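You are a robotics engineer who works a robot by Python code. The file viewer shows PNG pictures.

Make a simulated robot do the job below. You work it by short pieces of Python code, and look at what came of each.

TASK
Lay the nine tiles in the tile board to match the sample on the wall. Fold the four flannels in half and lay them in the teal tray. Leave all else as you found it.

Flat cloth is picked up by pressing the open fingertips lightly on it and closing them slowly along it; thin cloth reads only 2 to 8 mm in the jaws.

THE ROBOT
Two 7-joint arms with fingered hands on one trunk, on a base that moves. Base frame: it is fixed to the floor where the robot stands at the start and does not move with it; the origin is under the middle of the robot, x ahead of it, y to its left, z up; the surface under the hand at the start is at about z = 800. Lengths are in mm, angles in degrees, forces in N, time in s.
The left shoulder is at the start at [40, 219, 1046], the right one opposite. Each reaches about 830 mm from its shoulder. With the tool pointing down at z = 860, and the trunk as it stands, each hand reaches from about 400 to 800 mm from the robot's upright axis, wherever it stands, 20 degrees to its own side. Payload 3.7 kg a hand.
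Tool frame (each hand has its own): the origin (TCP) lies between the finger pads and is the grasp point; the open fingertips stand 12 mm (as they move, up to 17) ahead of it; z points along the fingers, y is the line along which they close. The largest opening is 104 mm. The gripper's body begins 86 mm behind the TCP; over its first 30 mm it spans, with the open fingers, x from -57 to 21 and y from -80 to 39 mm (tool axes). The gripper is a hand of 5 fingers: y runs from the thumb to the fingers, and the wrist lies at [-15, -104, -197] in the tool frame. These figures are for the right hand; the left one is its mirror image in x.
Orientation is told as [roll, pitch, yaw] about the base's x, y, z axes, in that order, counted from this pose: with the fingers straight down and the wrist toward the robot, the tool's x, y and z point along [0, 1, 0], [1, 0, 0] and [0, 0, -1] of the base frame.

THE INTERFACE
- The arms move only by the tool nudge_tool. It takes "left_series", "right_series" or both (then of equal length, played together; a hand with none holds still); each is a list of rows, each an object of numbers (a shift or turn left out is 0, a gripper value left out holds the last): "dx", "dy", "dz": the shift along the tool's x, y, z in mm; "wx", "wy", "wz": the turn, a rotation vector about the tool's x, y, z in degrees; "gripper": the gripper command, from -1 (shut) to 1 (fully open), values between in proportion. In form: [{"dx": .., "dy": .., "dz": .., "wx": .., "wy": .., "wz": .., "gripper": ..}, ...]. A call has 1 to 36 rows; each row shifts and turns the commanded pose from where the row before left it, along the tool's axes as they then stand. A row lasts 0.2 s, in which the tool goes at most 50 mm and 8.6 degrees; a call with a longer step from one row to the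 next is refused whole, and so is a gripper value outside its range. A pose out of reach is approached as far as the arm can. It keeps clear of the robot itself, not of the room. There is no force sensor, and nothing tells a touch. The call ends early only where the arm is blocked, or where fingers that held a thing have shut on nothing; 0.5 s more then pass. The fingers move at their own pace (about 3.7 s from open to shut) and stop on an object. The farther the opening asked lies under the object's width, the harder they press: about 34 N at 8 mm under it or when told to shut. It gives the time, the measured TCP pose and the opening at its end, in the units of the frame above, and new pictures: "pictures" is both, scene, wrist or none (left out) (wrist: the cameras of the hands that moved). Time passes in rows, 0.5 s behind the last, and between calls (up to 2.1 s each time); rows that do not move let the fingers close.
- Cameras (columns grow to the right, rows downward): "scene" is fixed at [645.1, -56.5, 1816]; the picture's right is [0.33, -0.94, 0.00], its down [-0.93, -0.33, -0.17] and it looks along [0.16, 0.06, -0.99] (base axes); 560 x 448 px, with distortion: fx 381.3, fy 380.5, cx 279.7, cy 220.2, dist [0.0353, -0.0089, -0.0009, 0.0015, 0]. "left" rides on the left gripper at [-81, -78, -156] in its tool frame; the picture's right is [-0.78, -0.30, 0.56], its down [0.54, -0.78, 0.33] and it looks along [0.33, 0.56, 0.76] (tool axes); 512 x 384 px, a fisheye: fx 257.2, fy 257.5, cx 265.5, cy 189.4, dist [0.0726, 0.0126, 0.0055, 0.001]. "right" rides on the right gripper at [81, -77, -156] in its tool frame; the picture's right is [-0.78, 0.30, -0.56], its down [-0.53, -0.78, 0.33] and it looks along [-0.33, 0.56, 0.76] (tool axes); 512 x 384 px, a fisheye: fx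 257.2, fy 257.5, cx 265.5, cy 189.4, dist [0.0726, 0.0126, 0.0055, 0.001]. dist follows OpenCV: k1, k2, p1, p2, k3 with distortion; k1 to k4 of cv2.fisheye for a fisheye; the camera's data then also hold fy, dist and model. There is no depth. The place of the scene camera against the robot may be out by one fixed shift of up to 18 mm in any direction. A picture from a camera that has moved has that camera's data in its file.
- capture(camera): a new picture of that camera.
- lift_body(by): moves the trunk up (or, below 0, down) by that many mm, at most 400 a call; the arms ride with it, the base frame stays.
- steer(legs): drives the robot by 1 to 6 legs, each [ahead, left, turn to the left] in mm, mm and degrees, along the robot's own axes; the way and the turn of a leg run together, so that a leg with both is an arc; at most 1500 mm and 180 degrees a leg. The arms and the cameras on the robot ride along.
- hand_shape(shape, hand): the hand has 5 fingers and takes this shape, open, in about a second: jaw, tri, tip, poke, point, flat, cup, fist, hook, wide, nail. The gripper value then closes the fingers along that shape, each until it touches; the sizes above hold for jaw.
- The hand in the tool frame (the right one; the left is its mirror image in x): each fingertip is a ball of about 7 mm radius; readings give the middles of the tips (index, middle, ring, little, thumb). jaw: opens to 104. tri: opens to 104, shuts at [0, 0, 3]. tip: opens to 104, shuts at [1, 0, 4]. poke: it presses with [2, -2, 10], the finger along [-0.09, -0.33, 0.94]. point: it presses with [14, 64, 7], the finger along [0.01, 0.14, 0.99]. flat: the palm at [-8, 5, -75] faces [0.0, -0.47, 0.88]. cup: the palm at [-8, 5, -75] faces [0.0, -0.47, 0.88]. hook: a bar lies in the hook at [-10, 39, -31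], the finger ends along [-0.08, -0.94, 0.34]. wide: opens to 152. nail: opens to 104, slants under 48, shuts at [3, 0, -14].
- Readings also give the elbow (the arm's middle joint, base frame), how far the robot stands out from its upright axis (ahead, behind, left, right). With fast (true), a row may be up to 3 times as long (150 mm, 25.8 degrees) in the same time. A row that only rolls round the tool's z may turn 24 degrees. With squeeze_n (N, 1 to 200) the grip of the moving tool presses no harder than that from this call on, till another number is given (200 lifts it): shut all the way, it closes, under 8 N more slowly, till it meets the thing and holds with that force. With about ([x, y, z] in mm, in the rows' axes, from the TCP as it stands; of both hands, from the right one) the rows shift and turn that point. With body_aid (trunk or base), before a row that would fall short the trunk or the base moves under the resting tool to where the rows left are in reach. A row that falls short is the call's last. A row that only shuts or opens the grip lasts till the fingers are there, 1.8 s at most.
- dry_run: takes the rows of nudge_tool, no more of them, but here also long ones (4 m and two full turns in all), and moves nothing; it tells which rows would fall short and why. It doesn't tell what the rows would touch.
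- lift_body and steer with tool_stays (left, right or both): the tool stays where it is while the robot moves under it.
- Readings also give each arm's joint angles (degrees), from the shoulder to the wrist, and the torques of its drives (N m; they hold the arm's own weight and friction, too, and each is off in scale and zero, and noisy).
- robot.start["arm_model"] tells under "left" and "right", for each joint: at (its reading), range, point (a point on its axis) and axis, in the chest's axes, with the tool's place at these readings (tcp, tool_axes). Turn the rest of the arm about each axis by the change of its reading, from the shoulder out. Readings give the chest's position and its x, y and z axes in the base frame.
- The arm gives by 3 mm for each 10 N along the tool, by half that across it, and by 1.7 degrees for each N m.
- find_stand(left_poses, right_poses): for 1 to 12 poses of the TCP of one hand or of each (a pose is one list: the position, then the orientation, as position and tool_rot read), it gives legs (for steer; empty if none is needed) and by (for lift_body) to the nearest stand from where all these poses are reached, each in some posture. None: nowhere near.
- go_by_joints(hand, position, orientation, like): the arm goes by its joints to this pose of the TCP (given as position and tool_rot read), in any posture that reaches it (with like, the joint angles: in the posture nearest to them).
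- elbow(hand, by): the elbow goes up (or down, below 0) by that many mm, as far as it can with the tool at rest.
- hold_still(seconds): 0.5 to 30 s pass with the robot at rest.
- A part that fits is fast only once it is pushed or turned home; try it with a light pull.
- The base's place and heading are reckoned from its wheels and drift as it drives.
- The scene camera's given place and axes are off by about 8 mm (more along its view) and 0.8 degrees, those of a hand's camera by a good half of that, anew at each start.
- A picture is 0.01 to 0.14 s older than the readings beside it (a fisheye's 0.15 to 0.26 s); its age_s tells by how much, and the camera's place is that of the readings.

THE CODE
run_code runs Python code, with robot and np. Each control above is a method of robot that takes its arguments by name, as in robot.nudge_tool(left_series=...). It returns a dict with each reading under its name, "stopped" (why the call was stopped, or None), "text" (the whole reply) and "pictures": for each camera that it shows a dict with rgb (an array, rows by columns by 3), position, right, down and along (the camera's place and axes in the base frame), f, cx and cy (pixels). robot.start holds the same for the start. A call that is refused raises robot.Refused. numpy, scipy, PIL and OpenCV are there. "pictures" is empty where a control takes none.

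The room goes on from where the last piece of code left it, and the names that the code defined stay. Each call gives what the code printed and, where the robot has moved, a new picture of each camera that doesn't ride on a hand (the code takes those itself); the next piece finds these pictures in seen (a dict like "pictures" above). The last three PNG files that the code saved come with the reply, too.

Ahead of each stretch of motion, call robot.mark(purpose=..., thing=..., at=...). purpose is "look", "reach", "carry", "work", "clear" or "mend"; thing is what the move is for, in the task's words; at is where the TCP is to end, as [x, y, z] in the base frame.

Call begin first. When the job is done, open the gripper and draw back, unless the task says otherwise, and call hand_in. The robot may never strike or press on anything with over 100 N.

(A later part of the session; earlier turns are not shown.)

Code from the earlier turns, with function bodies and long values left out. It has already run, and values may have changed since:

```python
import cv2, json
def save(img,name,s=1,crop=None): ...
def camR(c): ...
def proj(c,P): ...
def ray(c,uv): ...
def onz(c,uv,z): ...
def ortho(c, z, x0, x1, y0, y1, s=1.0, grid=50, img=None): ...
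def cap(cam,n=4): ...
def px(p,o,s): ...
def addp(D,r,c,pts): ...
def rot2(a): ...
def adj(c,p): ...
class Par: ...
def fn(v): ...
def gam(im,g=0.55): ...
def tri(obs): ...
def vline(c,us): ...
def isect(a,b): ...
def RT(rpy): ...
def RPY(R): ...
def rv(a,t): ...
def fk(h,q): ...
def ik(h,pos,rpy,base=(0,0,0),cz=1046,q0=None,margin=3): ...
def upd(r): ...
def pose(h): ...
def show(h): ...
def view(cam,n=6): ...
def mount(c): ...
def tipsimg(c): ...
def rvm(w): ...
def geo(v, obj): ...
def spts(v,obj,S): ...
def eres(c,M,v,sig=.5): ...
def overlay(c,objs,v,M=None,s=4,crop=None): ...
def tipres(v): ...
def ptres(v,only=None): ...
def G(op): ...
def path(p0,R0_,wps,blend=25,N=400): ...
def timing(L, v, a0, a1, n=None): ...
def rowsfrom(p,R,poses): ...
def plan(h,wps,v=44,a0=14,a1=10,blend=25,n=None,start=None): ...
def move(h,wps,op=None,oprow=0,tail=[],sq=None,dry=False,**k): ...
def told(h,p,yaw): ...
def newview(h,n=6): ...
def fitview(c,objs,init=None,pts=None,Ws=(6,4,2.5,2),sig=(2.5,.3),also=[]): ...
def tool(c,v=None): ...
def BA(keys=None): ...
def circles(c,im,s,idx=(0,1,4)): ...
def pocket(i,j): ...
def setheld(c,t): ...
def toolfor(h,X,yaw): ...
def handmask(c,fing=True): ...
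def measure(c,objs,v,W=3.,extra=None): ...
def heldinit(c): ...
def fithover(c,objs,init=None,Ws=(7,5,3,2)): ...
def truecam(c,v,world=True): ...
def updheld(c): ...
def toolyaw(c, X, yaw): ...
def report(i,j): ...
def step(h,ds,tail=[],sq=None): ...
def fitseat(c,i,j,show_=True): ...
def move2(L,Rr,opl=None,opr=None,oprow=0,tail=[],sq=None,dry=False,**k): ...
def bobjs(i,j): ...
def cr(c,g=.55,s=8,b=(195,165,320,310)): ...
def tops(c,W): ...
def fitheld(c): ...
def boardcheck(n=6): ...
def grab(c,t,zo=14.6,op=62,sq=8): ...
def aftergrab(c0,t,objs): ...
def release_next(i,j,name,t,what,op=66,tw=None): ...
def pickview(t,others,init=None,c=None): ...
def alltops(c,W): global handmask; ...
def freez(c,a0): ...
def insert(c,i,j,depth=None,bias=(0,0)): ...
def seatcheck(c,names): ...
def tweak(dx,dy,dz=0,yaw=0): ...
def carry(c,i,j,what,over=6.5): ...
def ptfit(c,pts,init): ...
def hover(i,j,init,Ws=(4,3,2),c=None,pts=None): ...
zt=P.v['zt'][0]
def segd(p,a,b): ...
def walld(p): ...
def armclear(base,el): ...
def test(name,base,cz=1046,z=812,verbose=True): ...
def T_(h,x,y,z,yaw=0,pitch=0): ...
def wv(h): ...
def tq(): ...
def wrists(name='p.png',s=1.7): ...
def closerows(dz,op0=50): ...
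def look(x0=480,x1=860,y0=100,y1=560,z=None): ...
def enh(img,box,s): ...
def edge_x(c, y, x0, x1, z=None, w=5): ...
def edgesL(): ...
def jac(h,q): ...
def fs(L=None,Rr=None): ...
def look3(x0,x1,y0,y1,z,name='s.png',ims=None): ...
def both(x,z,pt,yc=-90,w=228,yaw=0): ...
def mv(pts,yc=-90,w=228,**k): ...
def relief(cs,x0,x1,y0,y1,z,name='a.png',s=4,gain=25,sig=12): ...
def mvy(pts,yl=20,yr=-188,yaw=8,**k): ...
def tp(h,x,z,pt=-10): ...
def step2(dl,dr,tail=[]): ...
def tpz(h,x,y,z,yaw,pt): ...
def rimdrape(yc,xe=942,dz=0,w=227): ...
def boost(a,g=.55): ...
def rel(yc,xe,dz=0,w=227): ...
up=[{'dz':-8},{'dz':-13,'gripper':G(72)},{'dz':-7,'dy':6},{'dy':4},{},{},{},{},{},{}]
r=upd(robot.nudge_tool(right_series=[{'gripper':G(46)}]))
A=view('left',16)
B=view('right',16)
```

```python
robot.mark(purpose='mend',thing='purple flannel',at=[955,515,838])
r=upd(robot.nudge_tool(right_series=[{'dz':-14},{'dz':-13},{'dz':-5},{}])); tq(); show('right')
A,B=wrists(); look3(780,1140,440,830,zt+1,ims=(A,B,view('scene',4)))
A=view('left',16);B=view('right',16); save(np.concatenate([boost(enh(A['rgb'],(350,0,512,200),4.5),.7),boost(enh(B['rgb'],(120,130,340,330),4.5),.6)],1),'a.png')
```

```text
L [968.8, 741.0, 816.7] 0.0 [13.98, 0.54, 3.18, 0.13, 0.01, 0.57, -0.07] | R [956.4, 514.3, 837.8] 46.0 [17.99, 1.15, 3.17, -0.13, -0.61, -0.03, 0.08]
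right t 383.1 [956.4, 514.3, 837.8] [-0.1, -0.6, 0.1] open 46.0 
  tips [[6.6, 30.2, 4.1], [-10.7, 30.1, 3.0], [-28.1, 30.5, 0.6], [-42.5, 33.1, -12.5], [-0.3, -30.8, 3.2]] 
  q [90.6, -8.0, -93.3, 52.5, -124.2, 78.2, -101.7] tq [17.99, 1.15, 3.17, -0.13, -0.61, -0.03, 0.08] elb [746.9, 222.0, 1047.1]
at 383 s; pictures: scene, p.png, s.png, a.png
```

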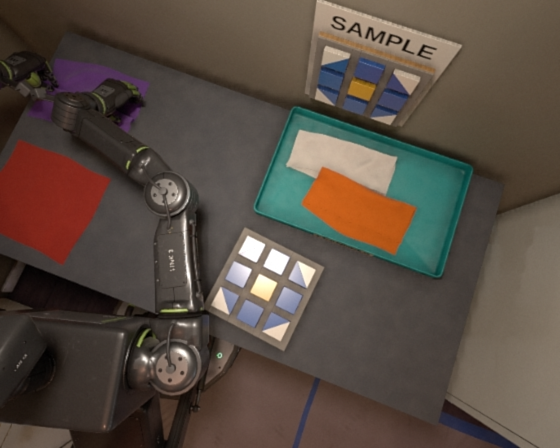

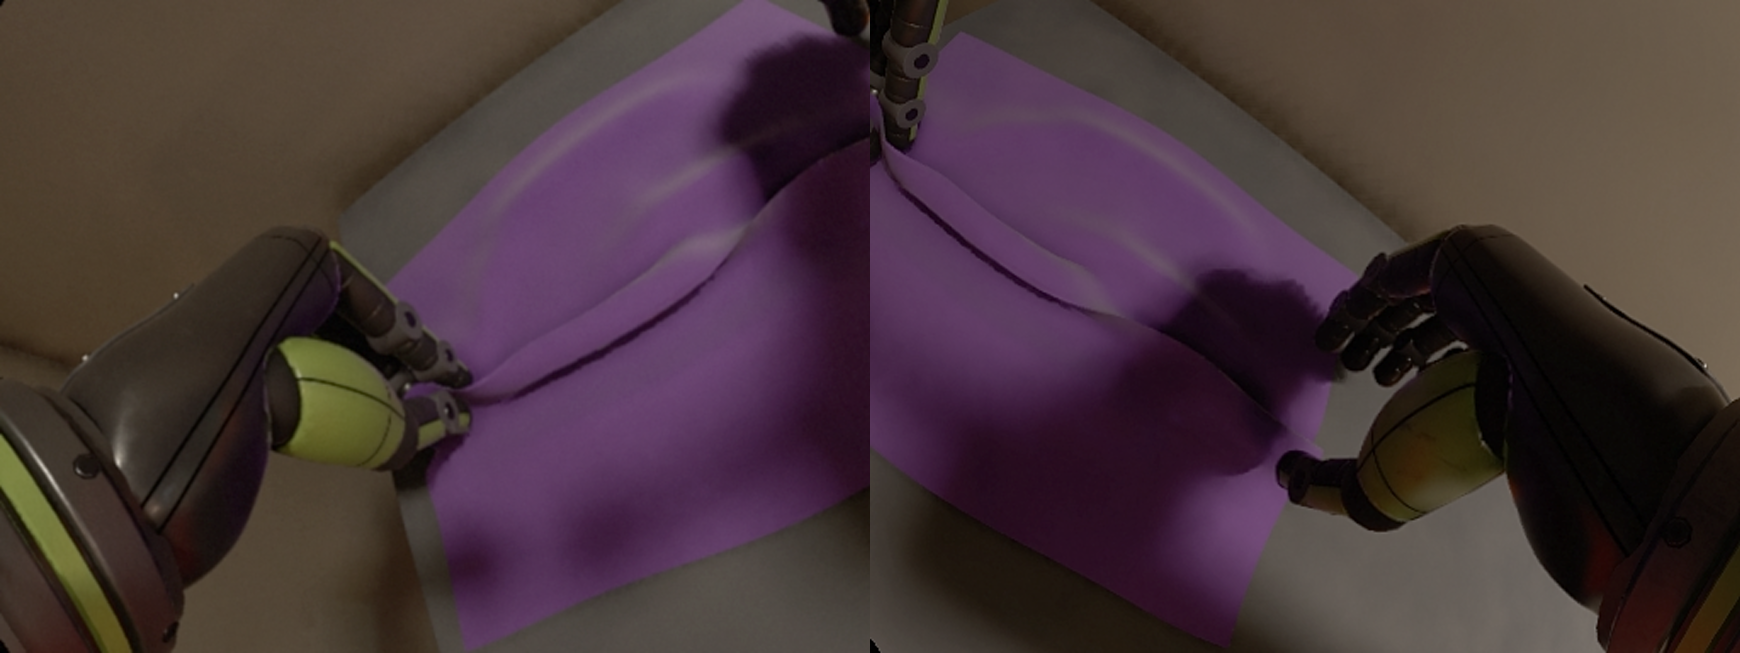

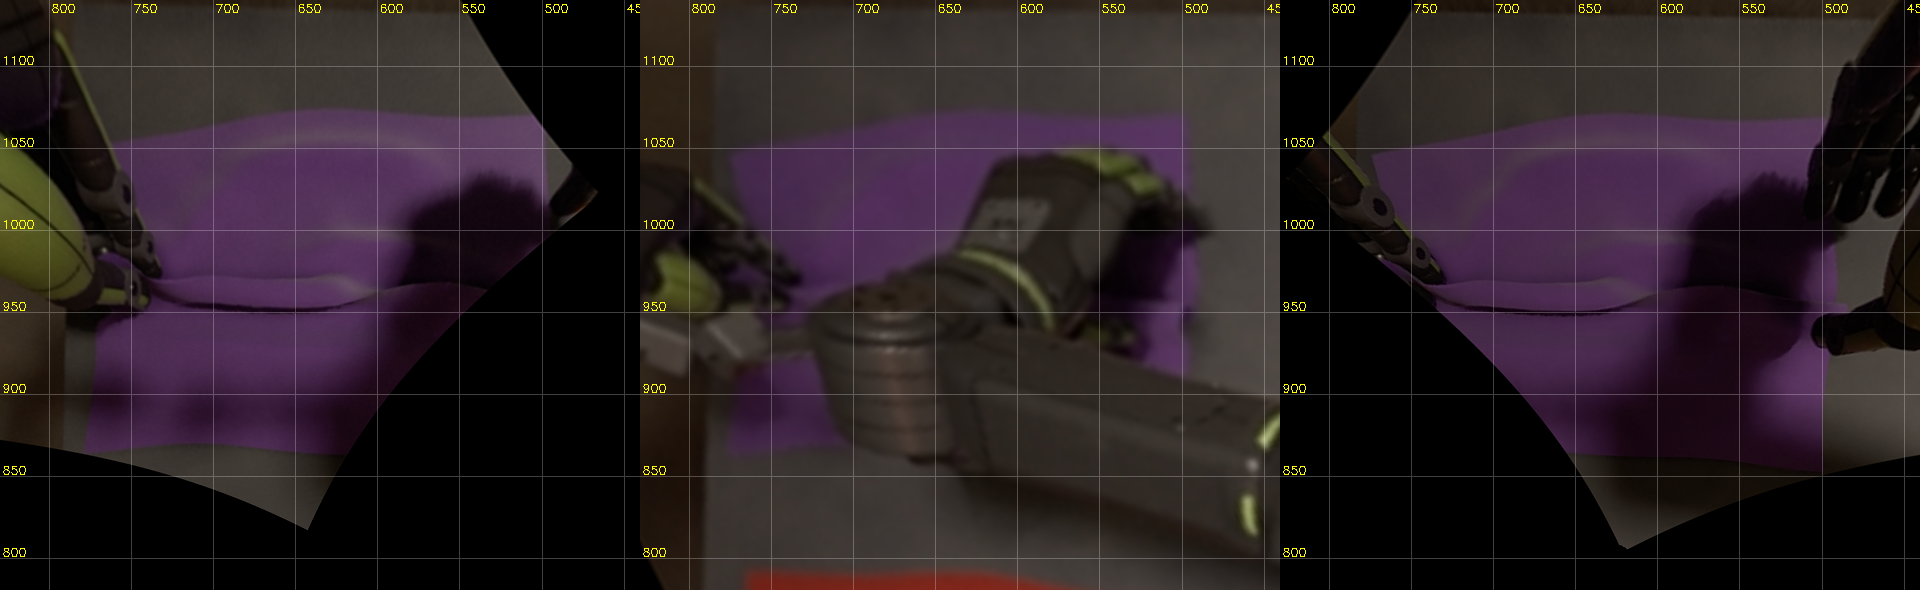

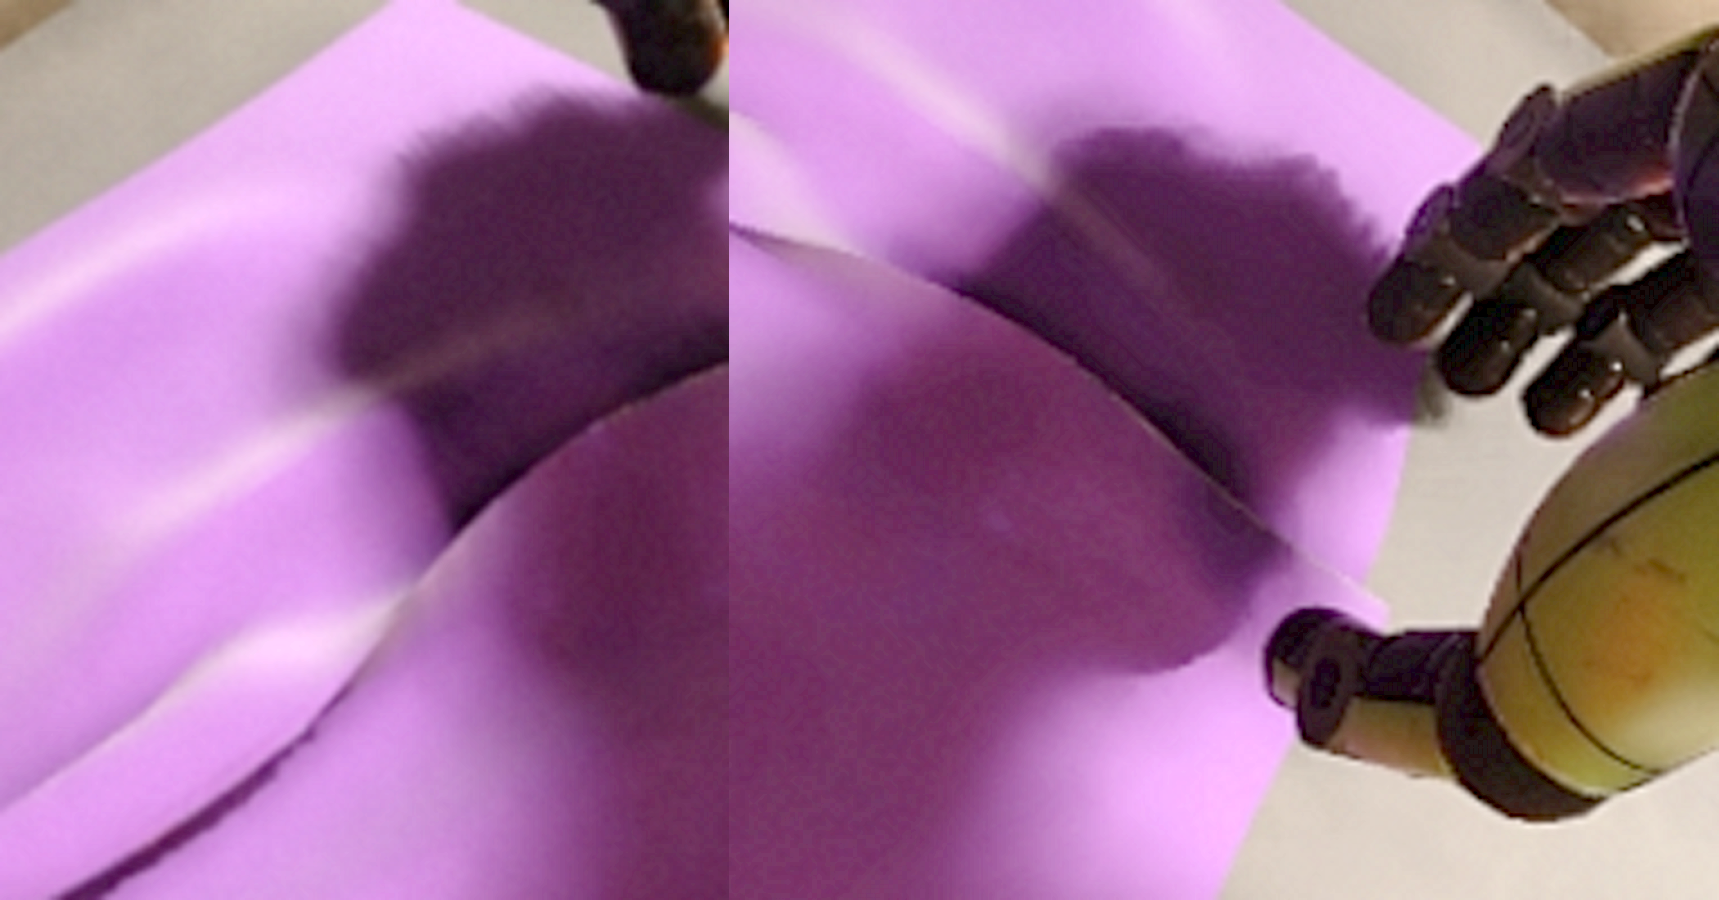

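```python
robot.mark(purpose='reach',thing='purple flannel',at=[953,518,809])
r=move('right',[tpz('right',953,518,828,0,0),tpz('right',953,518,808.6,0,0)],v=9,a0=5,a1=3,blend=5); tq()
r=upd(robot.nudge_tool(right_series=[{'gripper':-1},{}])); tq(); show('right')
A,B=wrists(); look3(780,1140,440,830,zt+1,ims=(A,B,view('scene',4)))
A=view('left',16);B=view('right',16); save(np.concatenate([boost(enh(A['rgb'],(350,0,512,200),4.5),.7),boost(enh(B['rgb'],(120,130,340,330),4.5),.6)],1),'a.png')
```

```text
L [968.8, 741.0, 816.7] 0.0 [13.79, 0.03, 3.33, 0.21, -0.05, 0.55, -0.07] | R [951.9, 516.8, 808.9] 46.0 [17.21, 1.0, 2.83, 0.32, -0.66, -0.07, 0.12]
L [968.7, 740.9, 816.7] 0.0 [13.61, 0.32, 3.39, 0.2, -0.03, 0.62, -0.03] | R [951.7, 517.4, 809.2] 0.0 [17.12, 1.42, 2.32, 0.09, -0.55, 0.38, 0.07]
right t 387.0 [951.7, 517.4, 809.2] [0.2, 0.1, 0.1] open 0.0 
  tips [[6.4, -0.8, 2.9], [-12.0, 0.2, 3.0], [-28.0, -1.5, 0.1], [-43.5, 1.4, -12.3], [-2.1, 1.6, 0.8]] 
  q [88.0, -8.6, -94.7, 51.9, -125.2, 76.2, -100.2] tq [17.12, 1.42, 2.32, 0.09, -0.55, 0.38, 0.07] elb [746.0, 224.9, 1032.0]
at 393 s; pictures: scene, p.png, s.png, a.png
```

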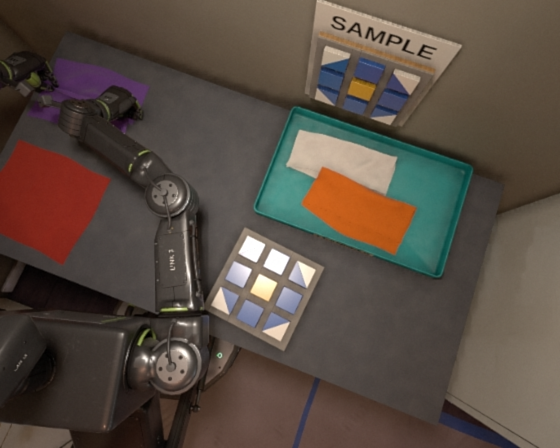

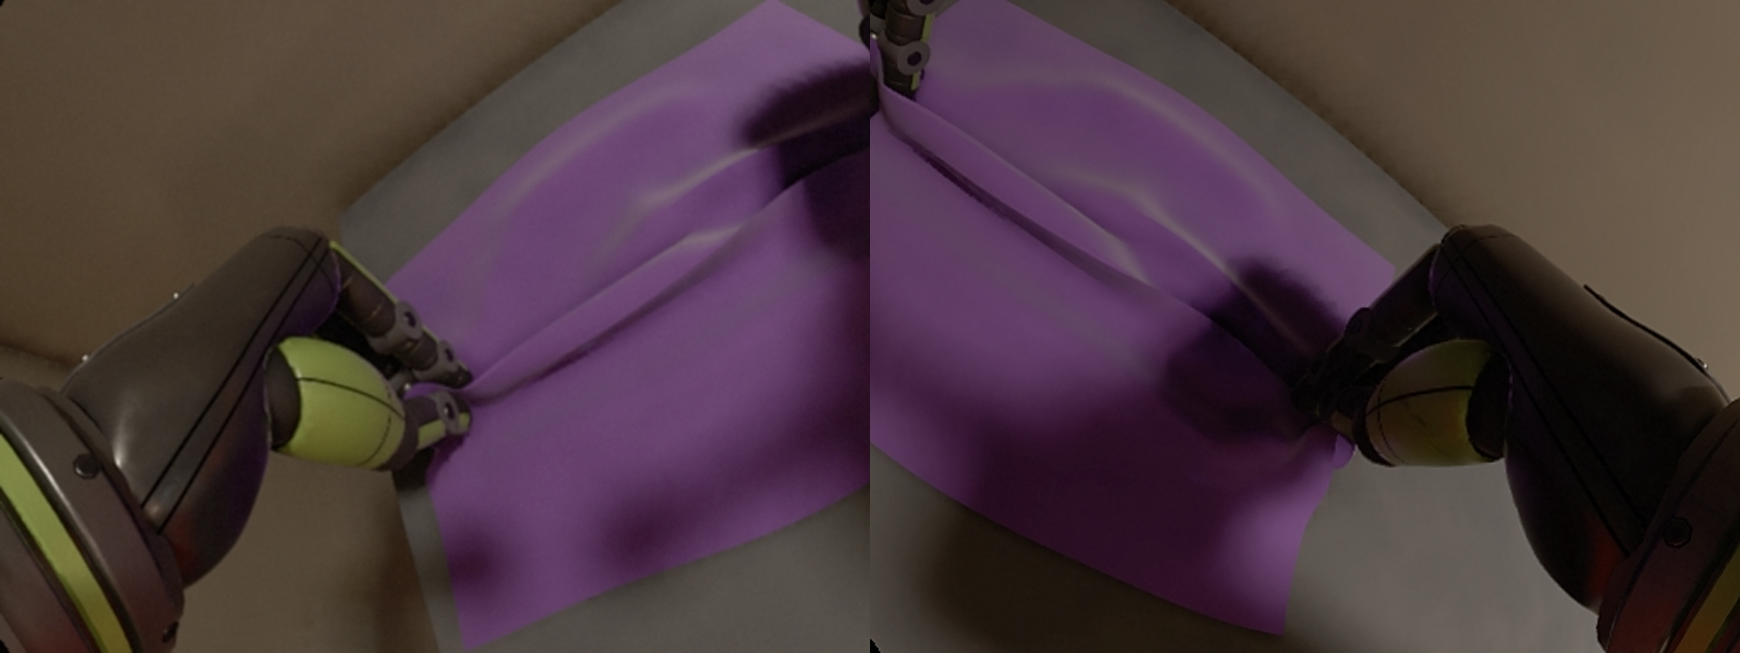

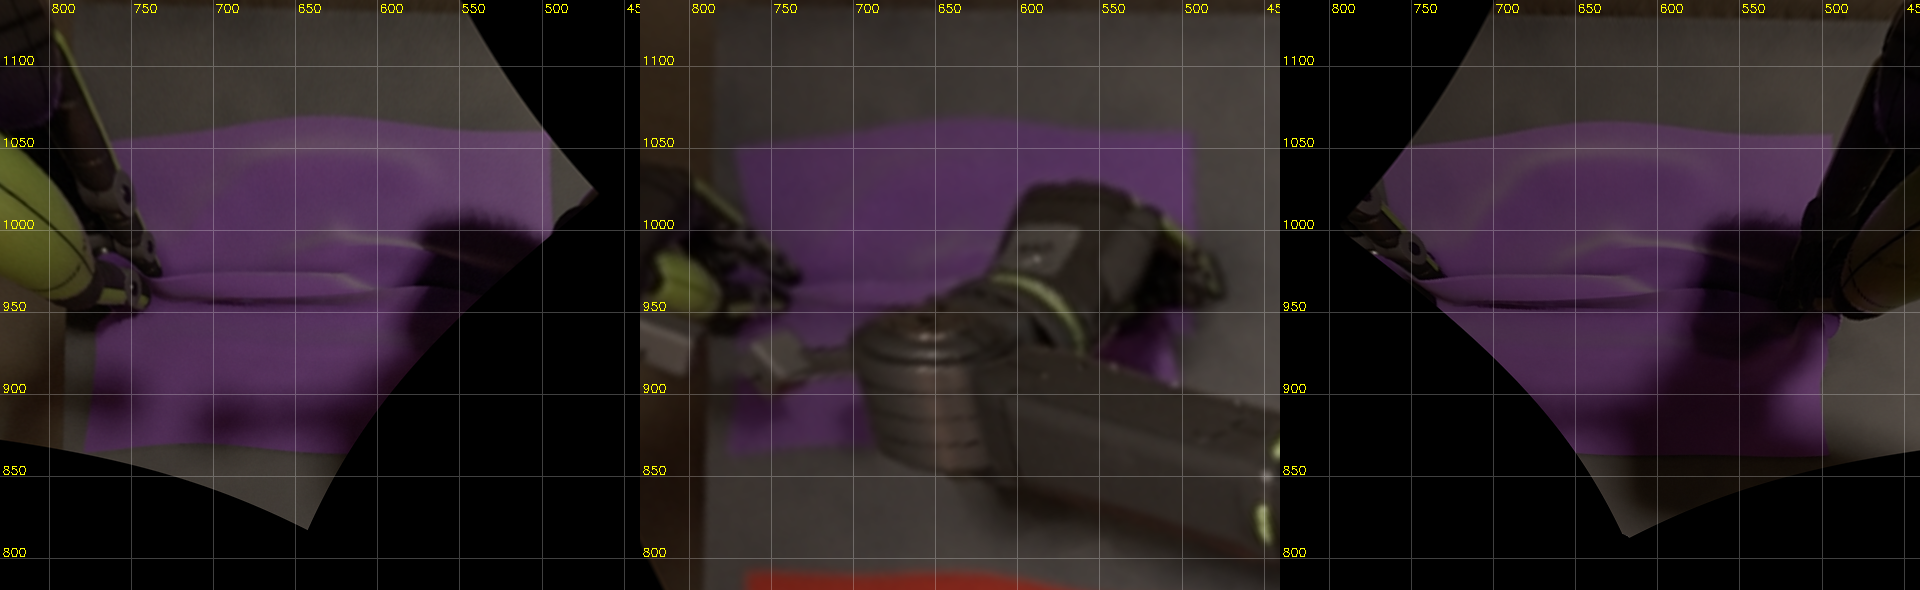

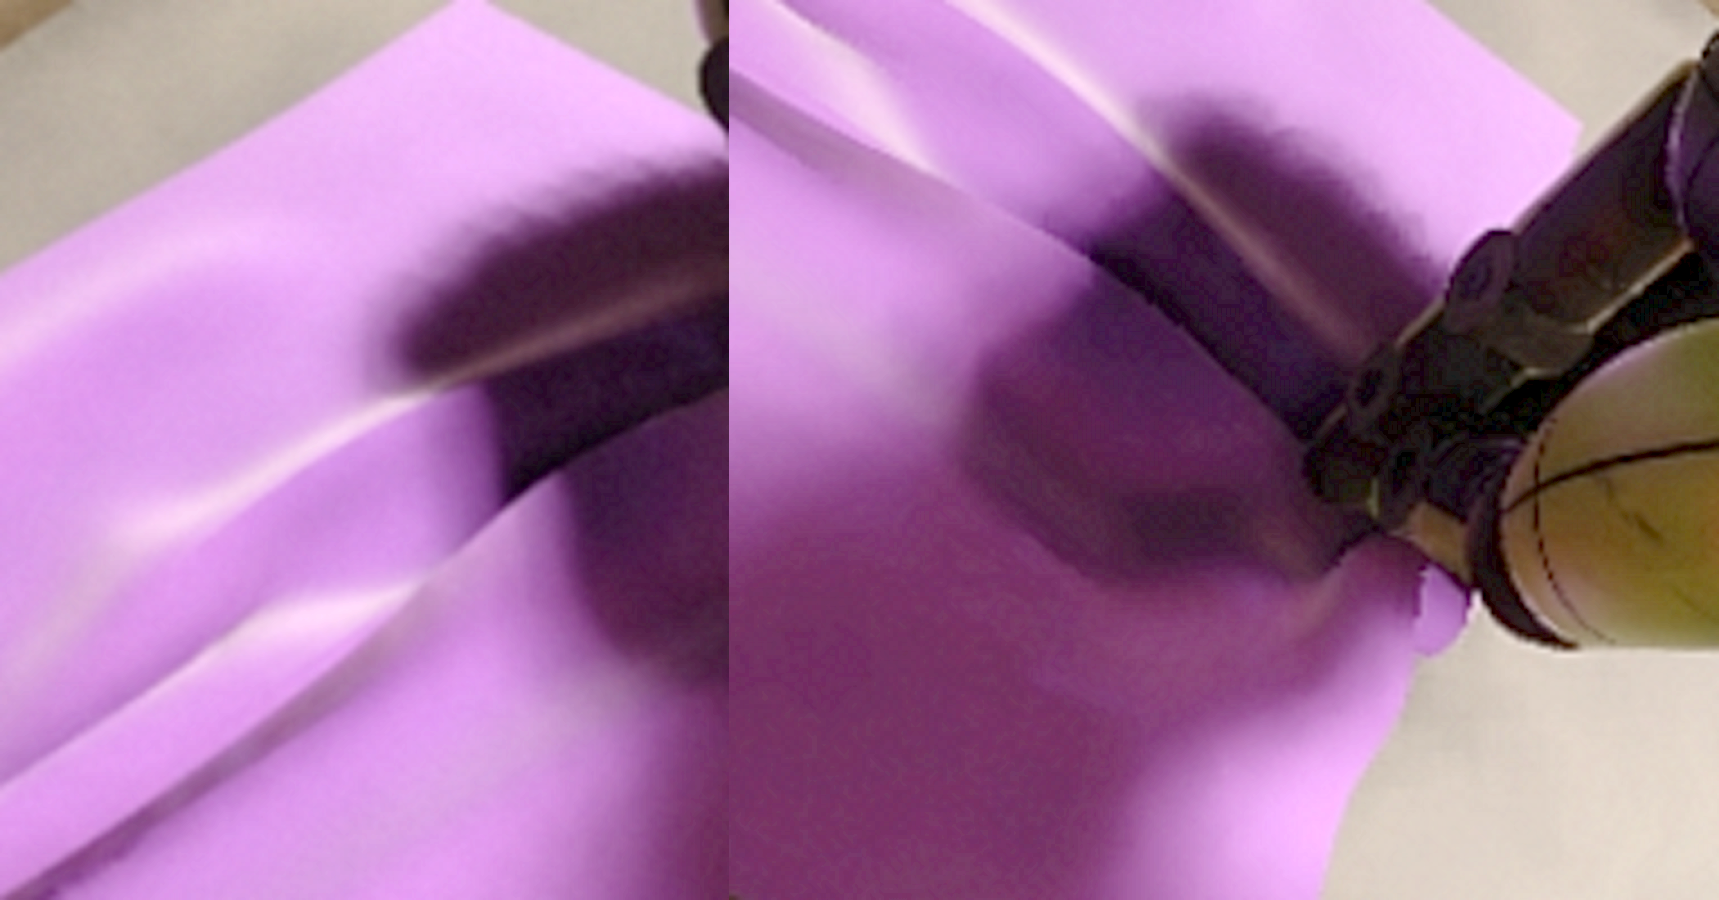

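```python
robot.mark(purpose='work',thing='purple flannel (fold in half)',at=[958,629,838])
r=step2([[0,0,3],[0,0,5],[0,0,5],[0,0,3]],[[0,0,5],[0,0,9],[0,0,9],[0,0,5]]); tq(); show('right')
A,B=wrists(); look3(780,1140,440,830,zt+1,ims=(A,B,view('scene',4)))
A=view('left',16);B=view('right',16); save(np.concatenate([boost(enh(A['rgb'],(350,0,512,200),4.5),.7),boost(enh(B['rgb'],(120,130,340,330),4.5),.6)],1),'a.png')
```

```text
L [969.3, 740.8, 829.9] 0.0 [17.26, 0.77, 4.62, 0.17, -0.07, 0.63, 0.02] | R [953.5, 516.8, 836.0] 0.0 [17.81, 0.56, 3.15, 0.23, -0.67, -0.01, 0.13]
right t 394.9 [953.5, 516.8, 836.0] [0.2, 0.1, 0.0] open 0.0 
  tips [[7.8, 3.6, 3.9], [-11.5, 3.9, 3.6], [-28.2, 2.7, -0.3], [-42.4, 5.0, -11.4], [-1.6, 0.9, -0.5]] 
  q [90.7, -8.2, -93.4, 52.7, -123.5, 78.3, -101.3] tq [17.81, 0.56, 3.15, 0.23, -0.67, -0.01, 0.13] elb [746.9, 222.9, 1046.8]
at 395 s; pictures: scene, p.png, s.png, a.png
```

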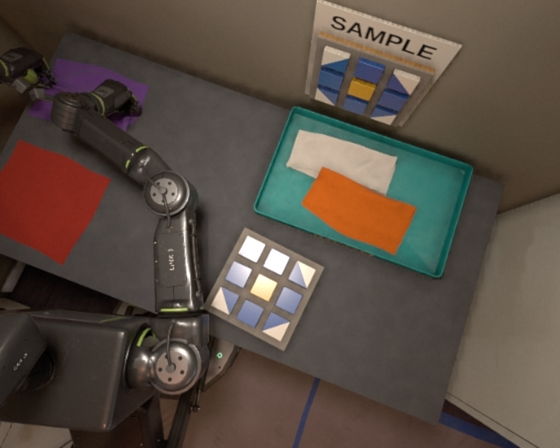

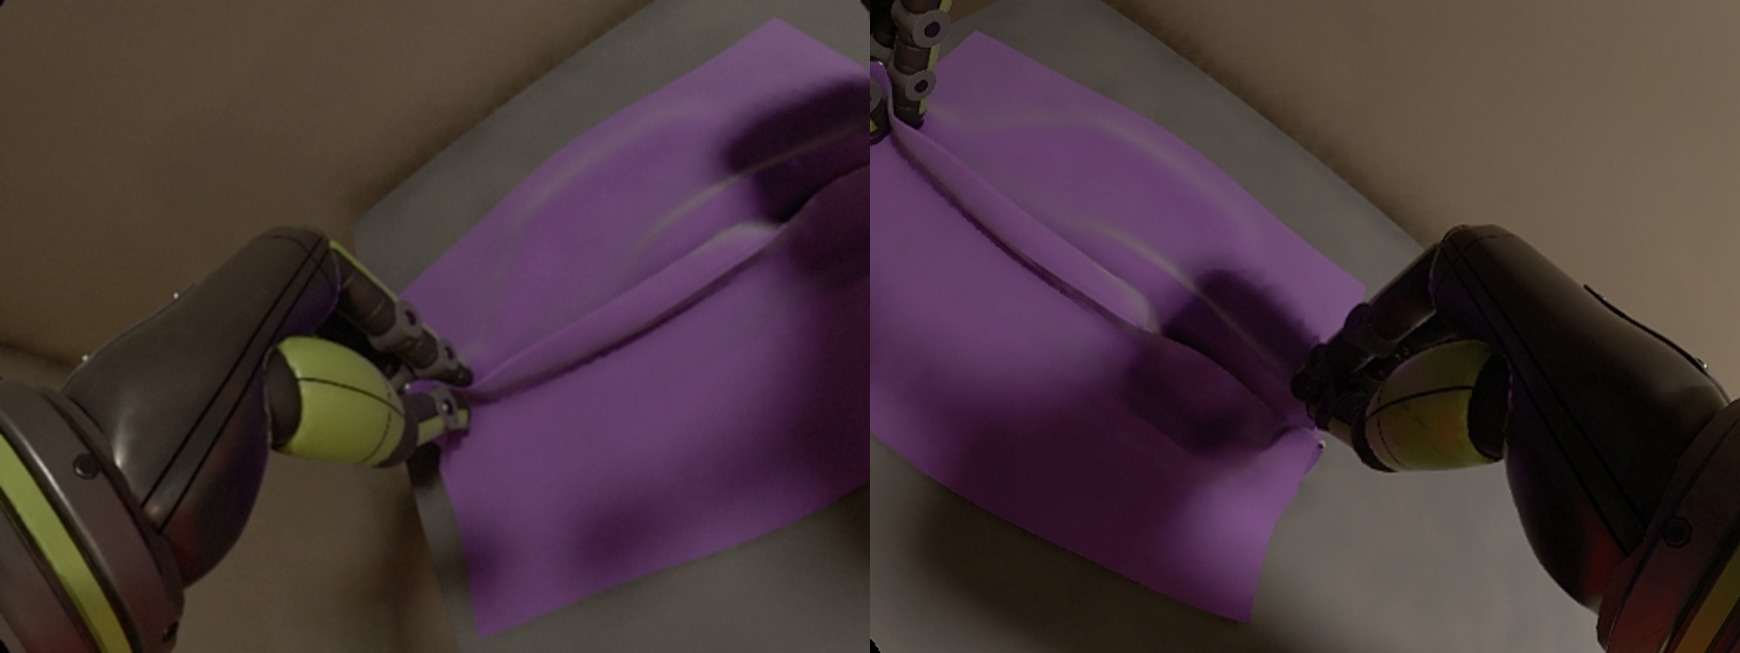

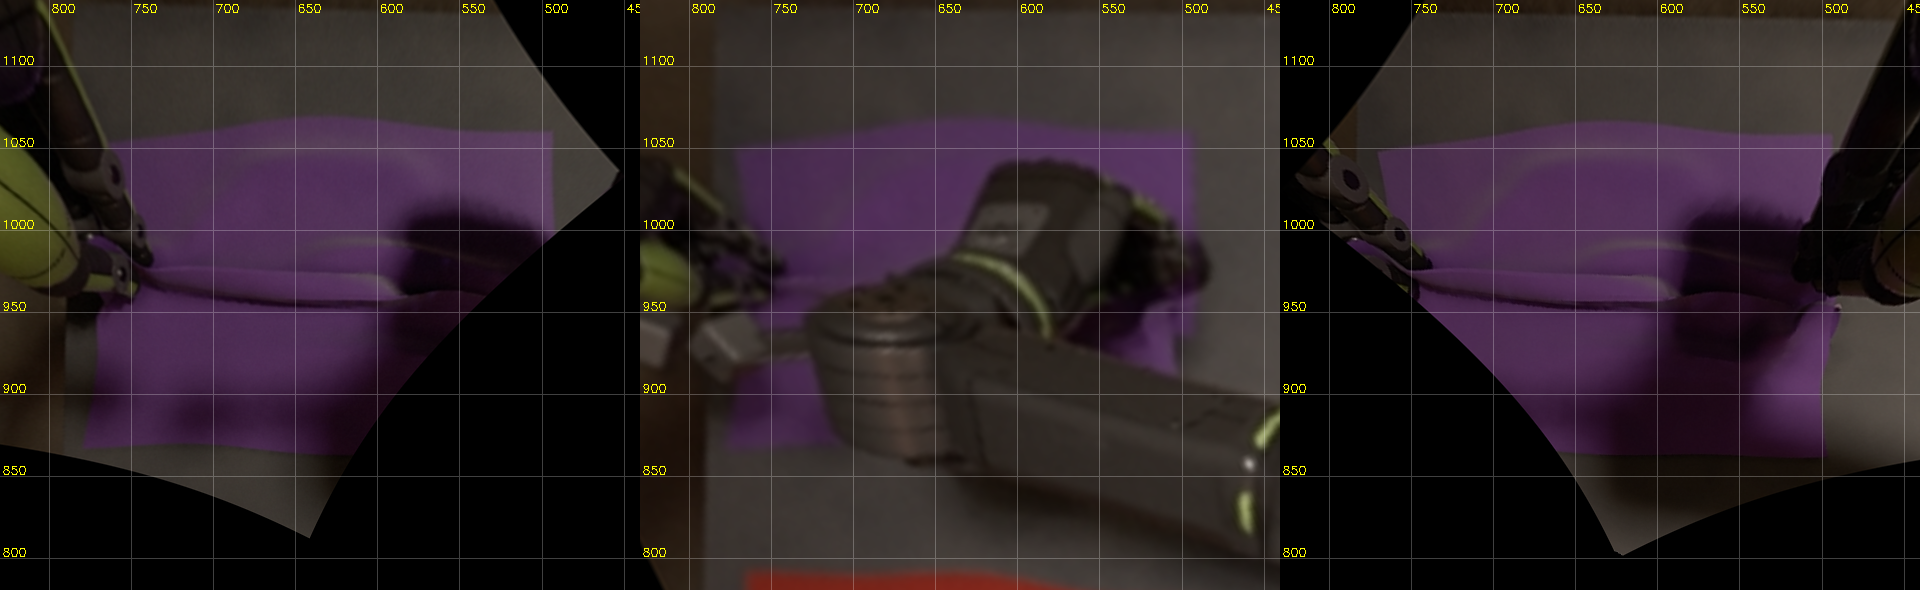

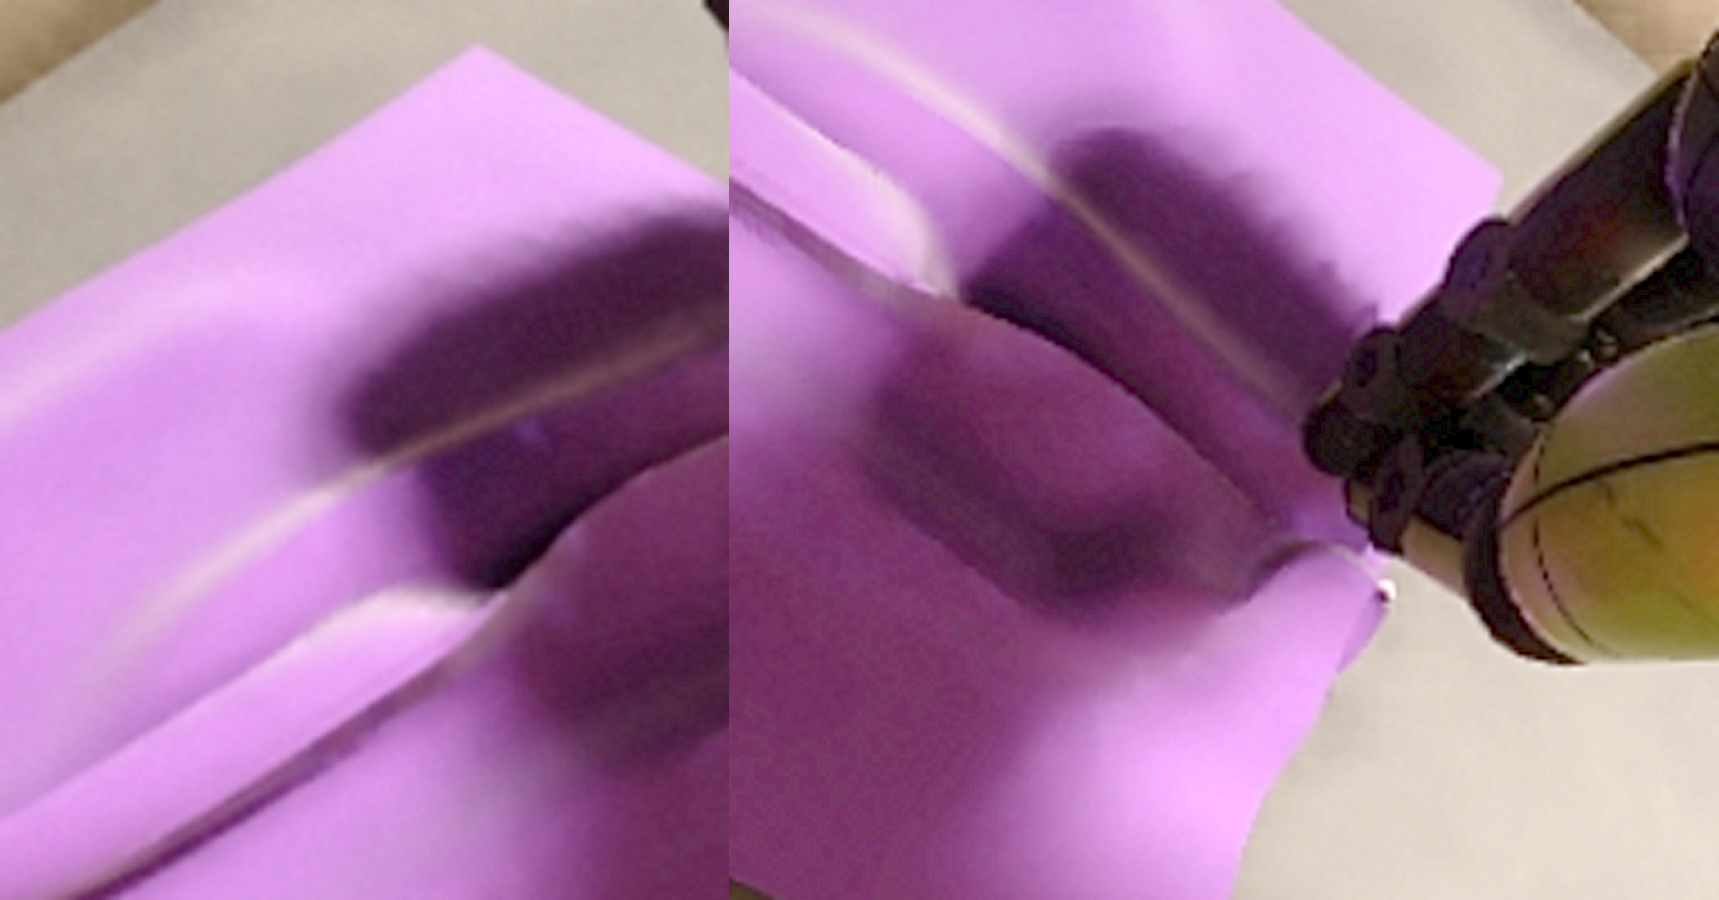

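```python
show('left'); show('right')
```

```text
left t 394.9 [969.3, 740.8, 829.9] [0.1, -0.1, -0.1] open 0.0 
  tips [[-6.4, 4.7, 5.3], [12.3, 0.2, 2.4], [28.5, 0.1, 0.2], [43.6, 2.6, -12.0], [0.5, -7.6, 4.0]] 
  q [84.0, 38.6, -80.2, 56.1, 79.9, -55.2, 4.3] tq [17.26, 0.77, 4.62, 0.17, -0.07, 0.63, 0.02] elb [568.8, 752.0, 1019.9]
right t 394.9 [953.5, 516.8, 836.0] [0.2, 0.1, 0.0] open 0.0 
  tips [[7.8, 3.6, 3.9], [-11.5, 3.9, 3.6], [-28.2, 2.7, -0.3], [-42.4, 5.0, -11.4], [-1.6, 0.9, -0.5]] 
  q [90.7, -8.2, -93.4, 52.7, -123.5, 78.3, -101.3] tq [17.81, 0.56, 3.15, 0.23, -0.67, -0.01, 0.13] elb [746.9, 222.9, 1046.8]
at 395 s; pictures: none, as the robot has not moved
```

```python
A,B=wrists('p.png')
S=view('scene',6)
look3(820,1120,440,800,zt+4,ims=(A,B,S))
save(cv2.resize(gam(S['rgb'],.8),None,fx=2,fy=2,interpolation=cv2.INTER_CUBIC),'sc.png')
```

```text
at 395 s; pictures: p.png, s.png, sc.png
```

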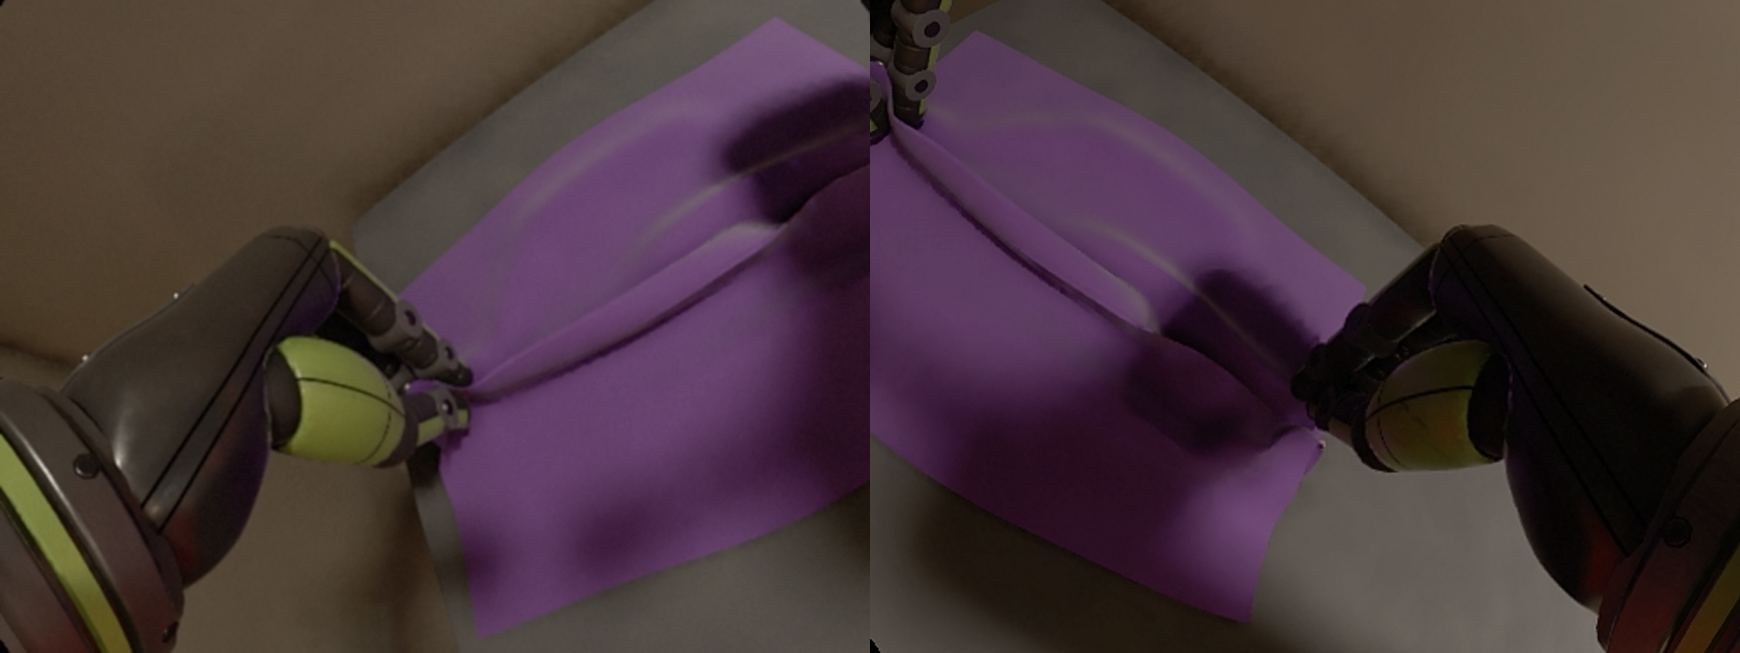

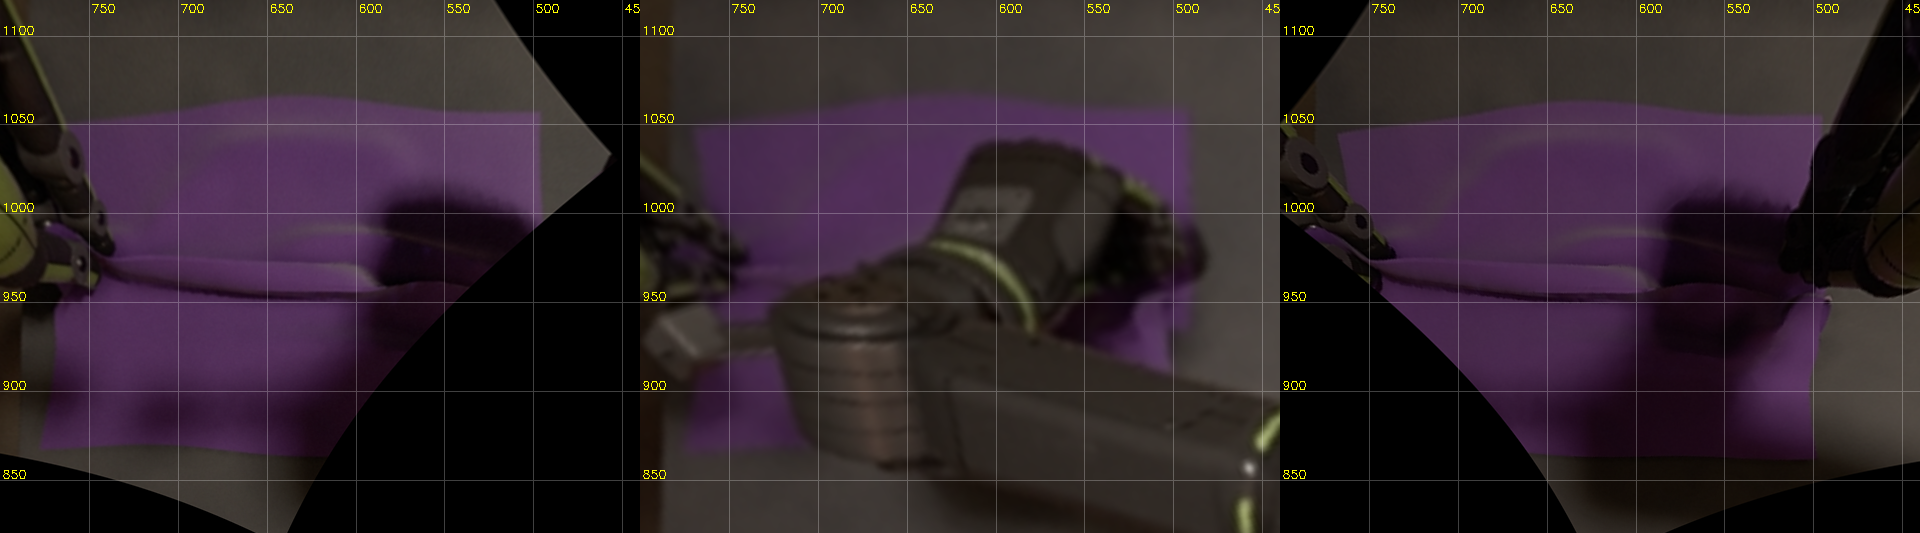

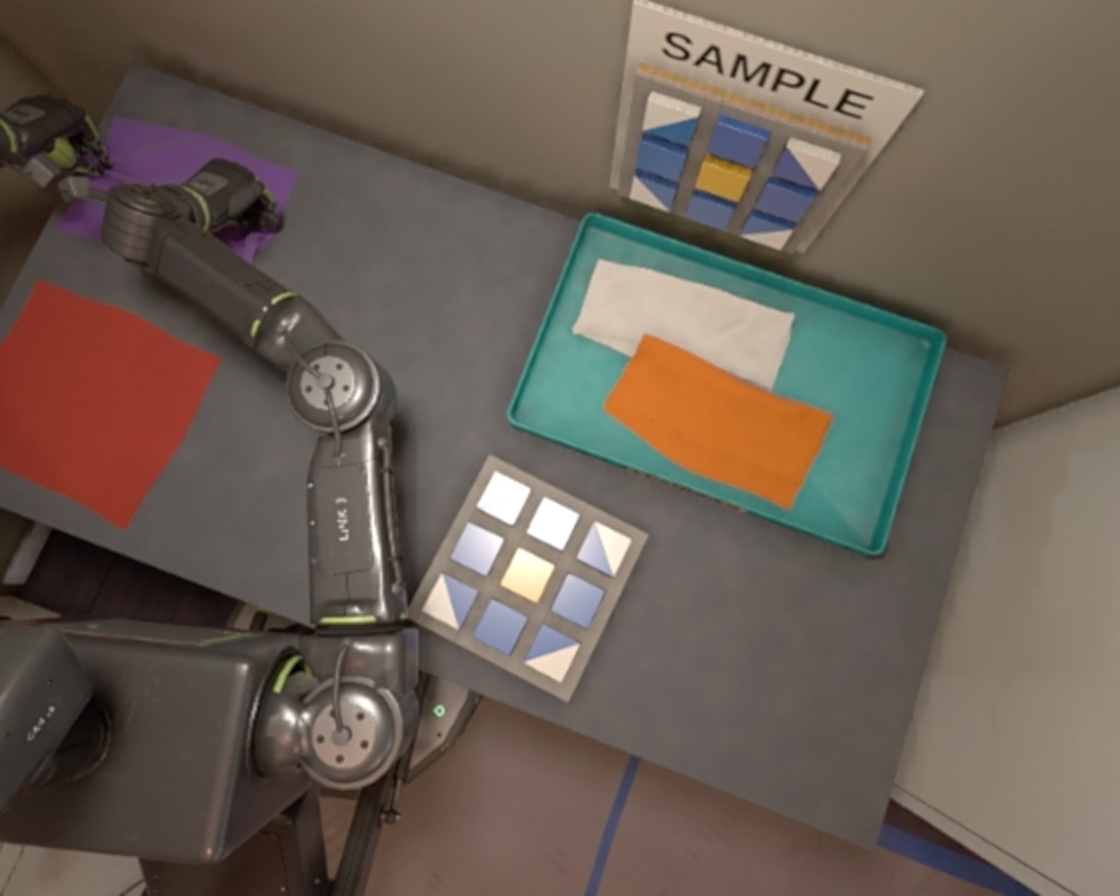

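```python
im=B['rgb'][100:330,100:330].astype(np.float32)
g=np.clip((im/ im.max())**0.55*255,0,255).astype(np.uint8)
ia=A['rgb'][20:230,300:512].astype(np.float32)
ga=np.clip((ia/ ia.max())**0.55*255,0,255).astype(np.uint8)
save(np.concatenate([cv2.resize(ga,(900,900),interpolation=cv2.INTER_CUBIC),cv2.resize(g,(900,900),interpolation=cv2.INTER_CUBIC)],1),'z.png')
```

```text
at 395 s; pictures: z.png
```

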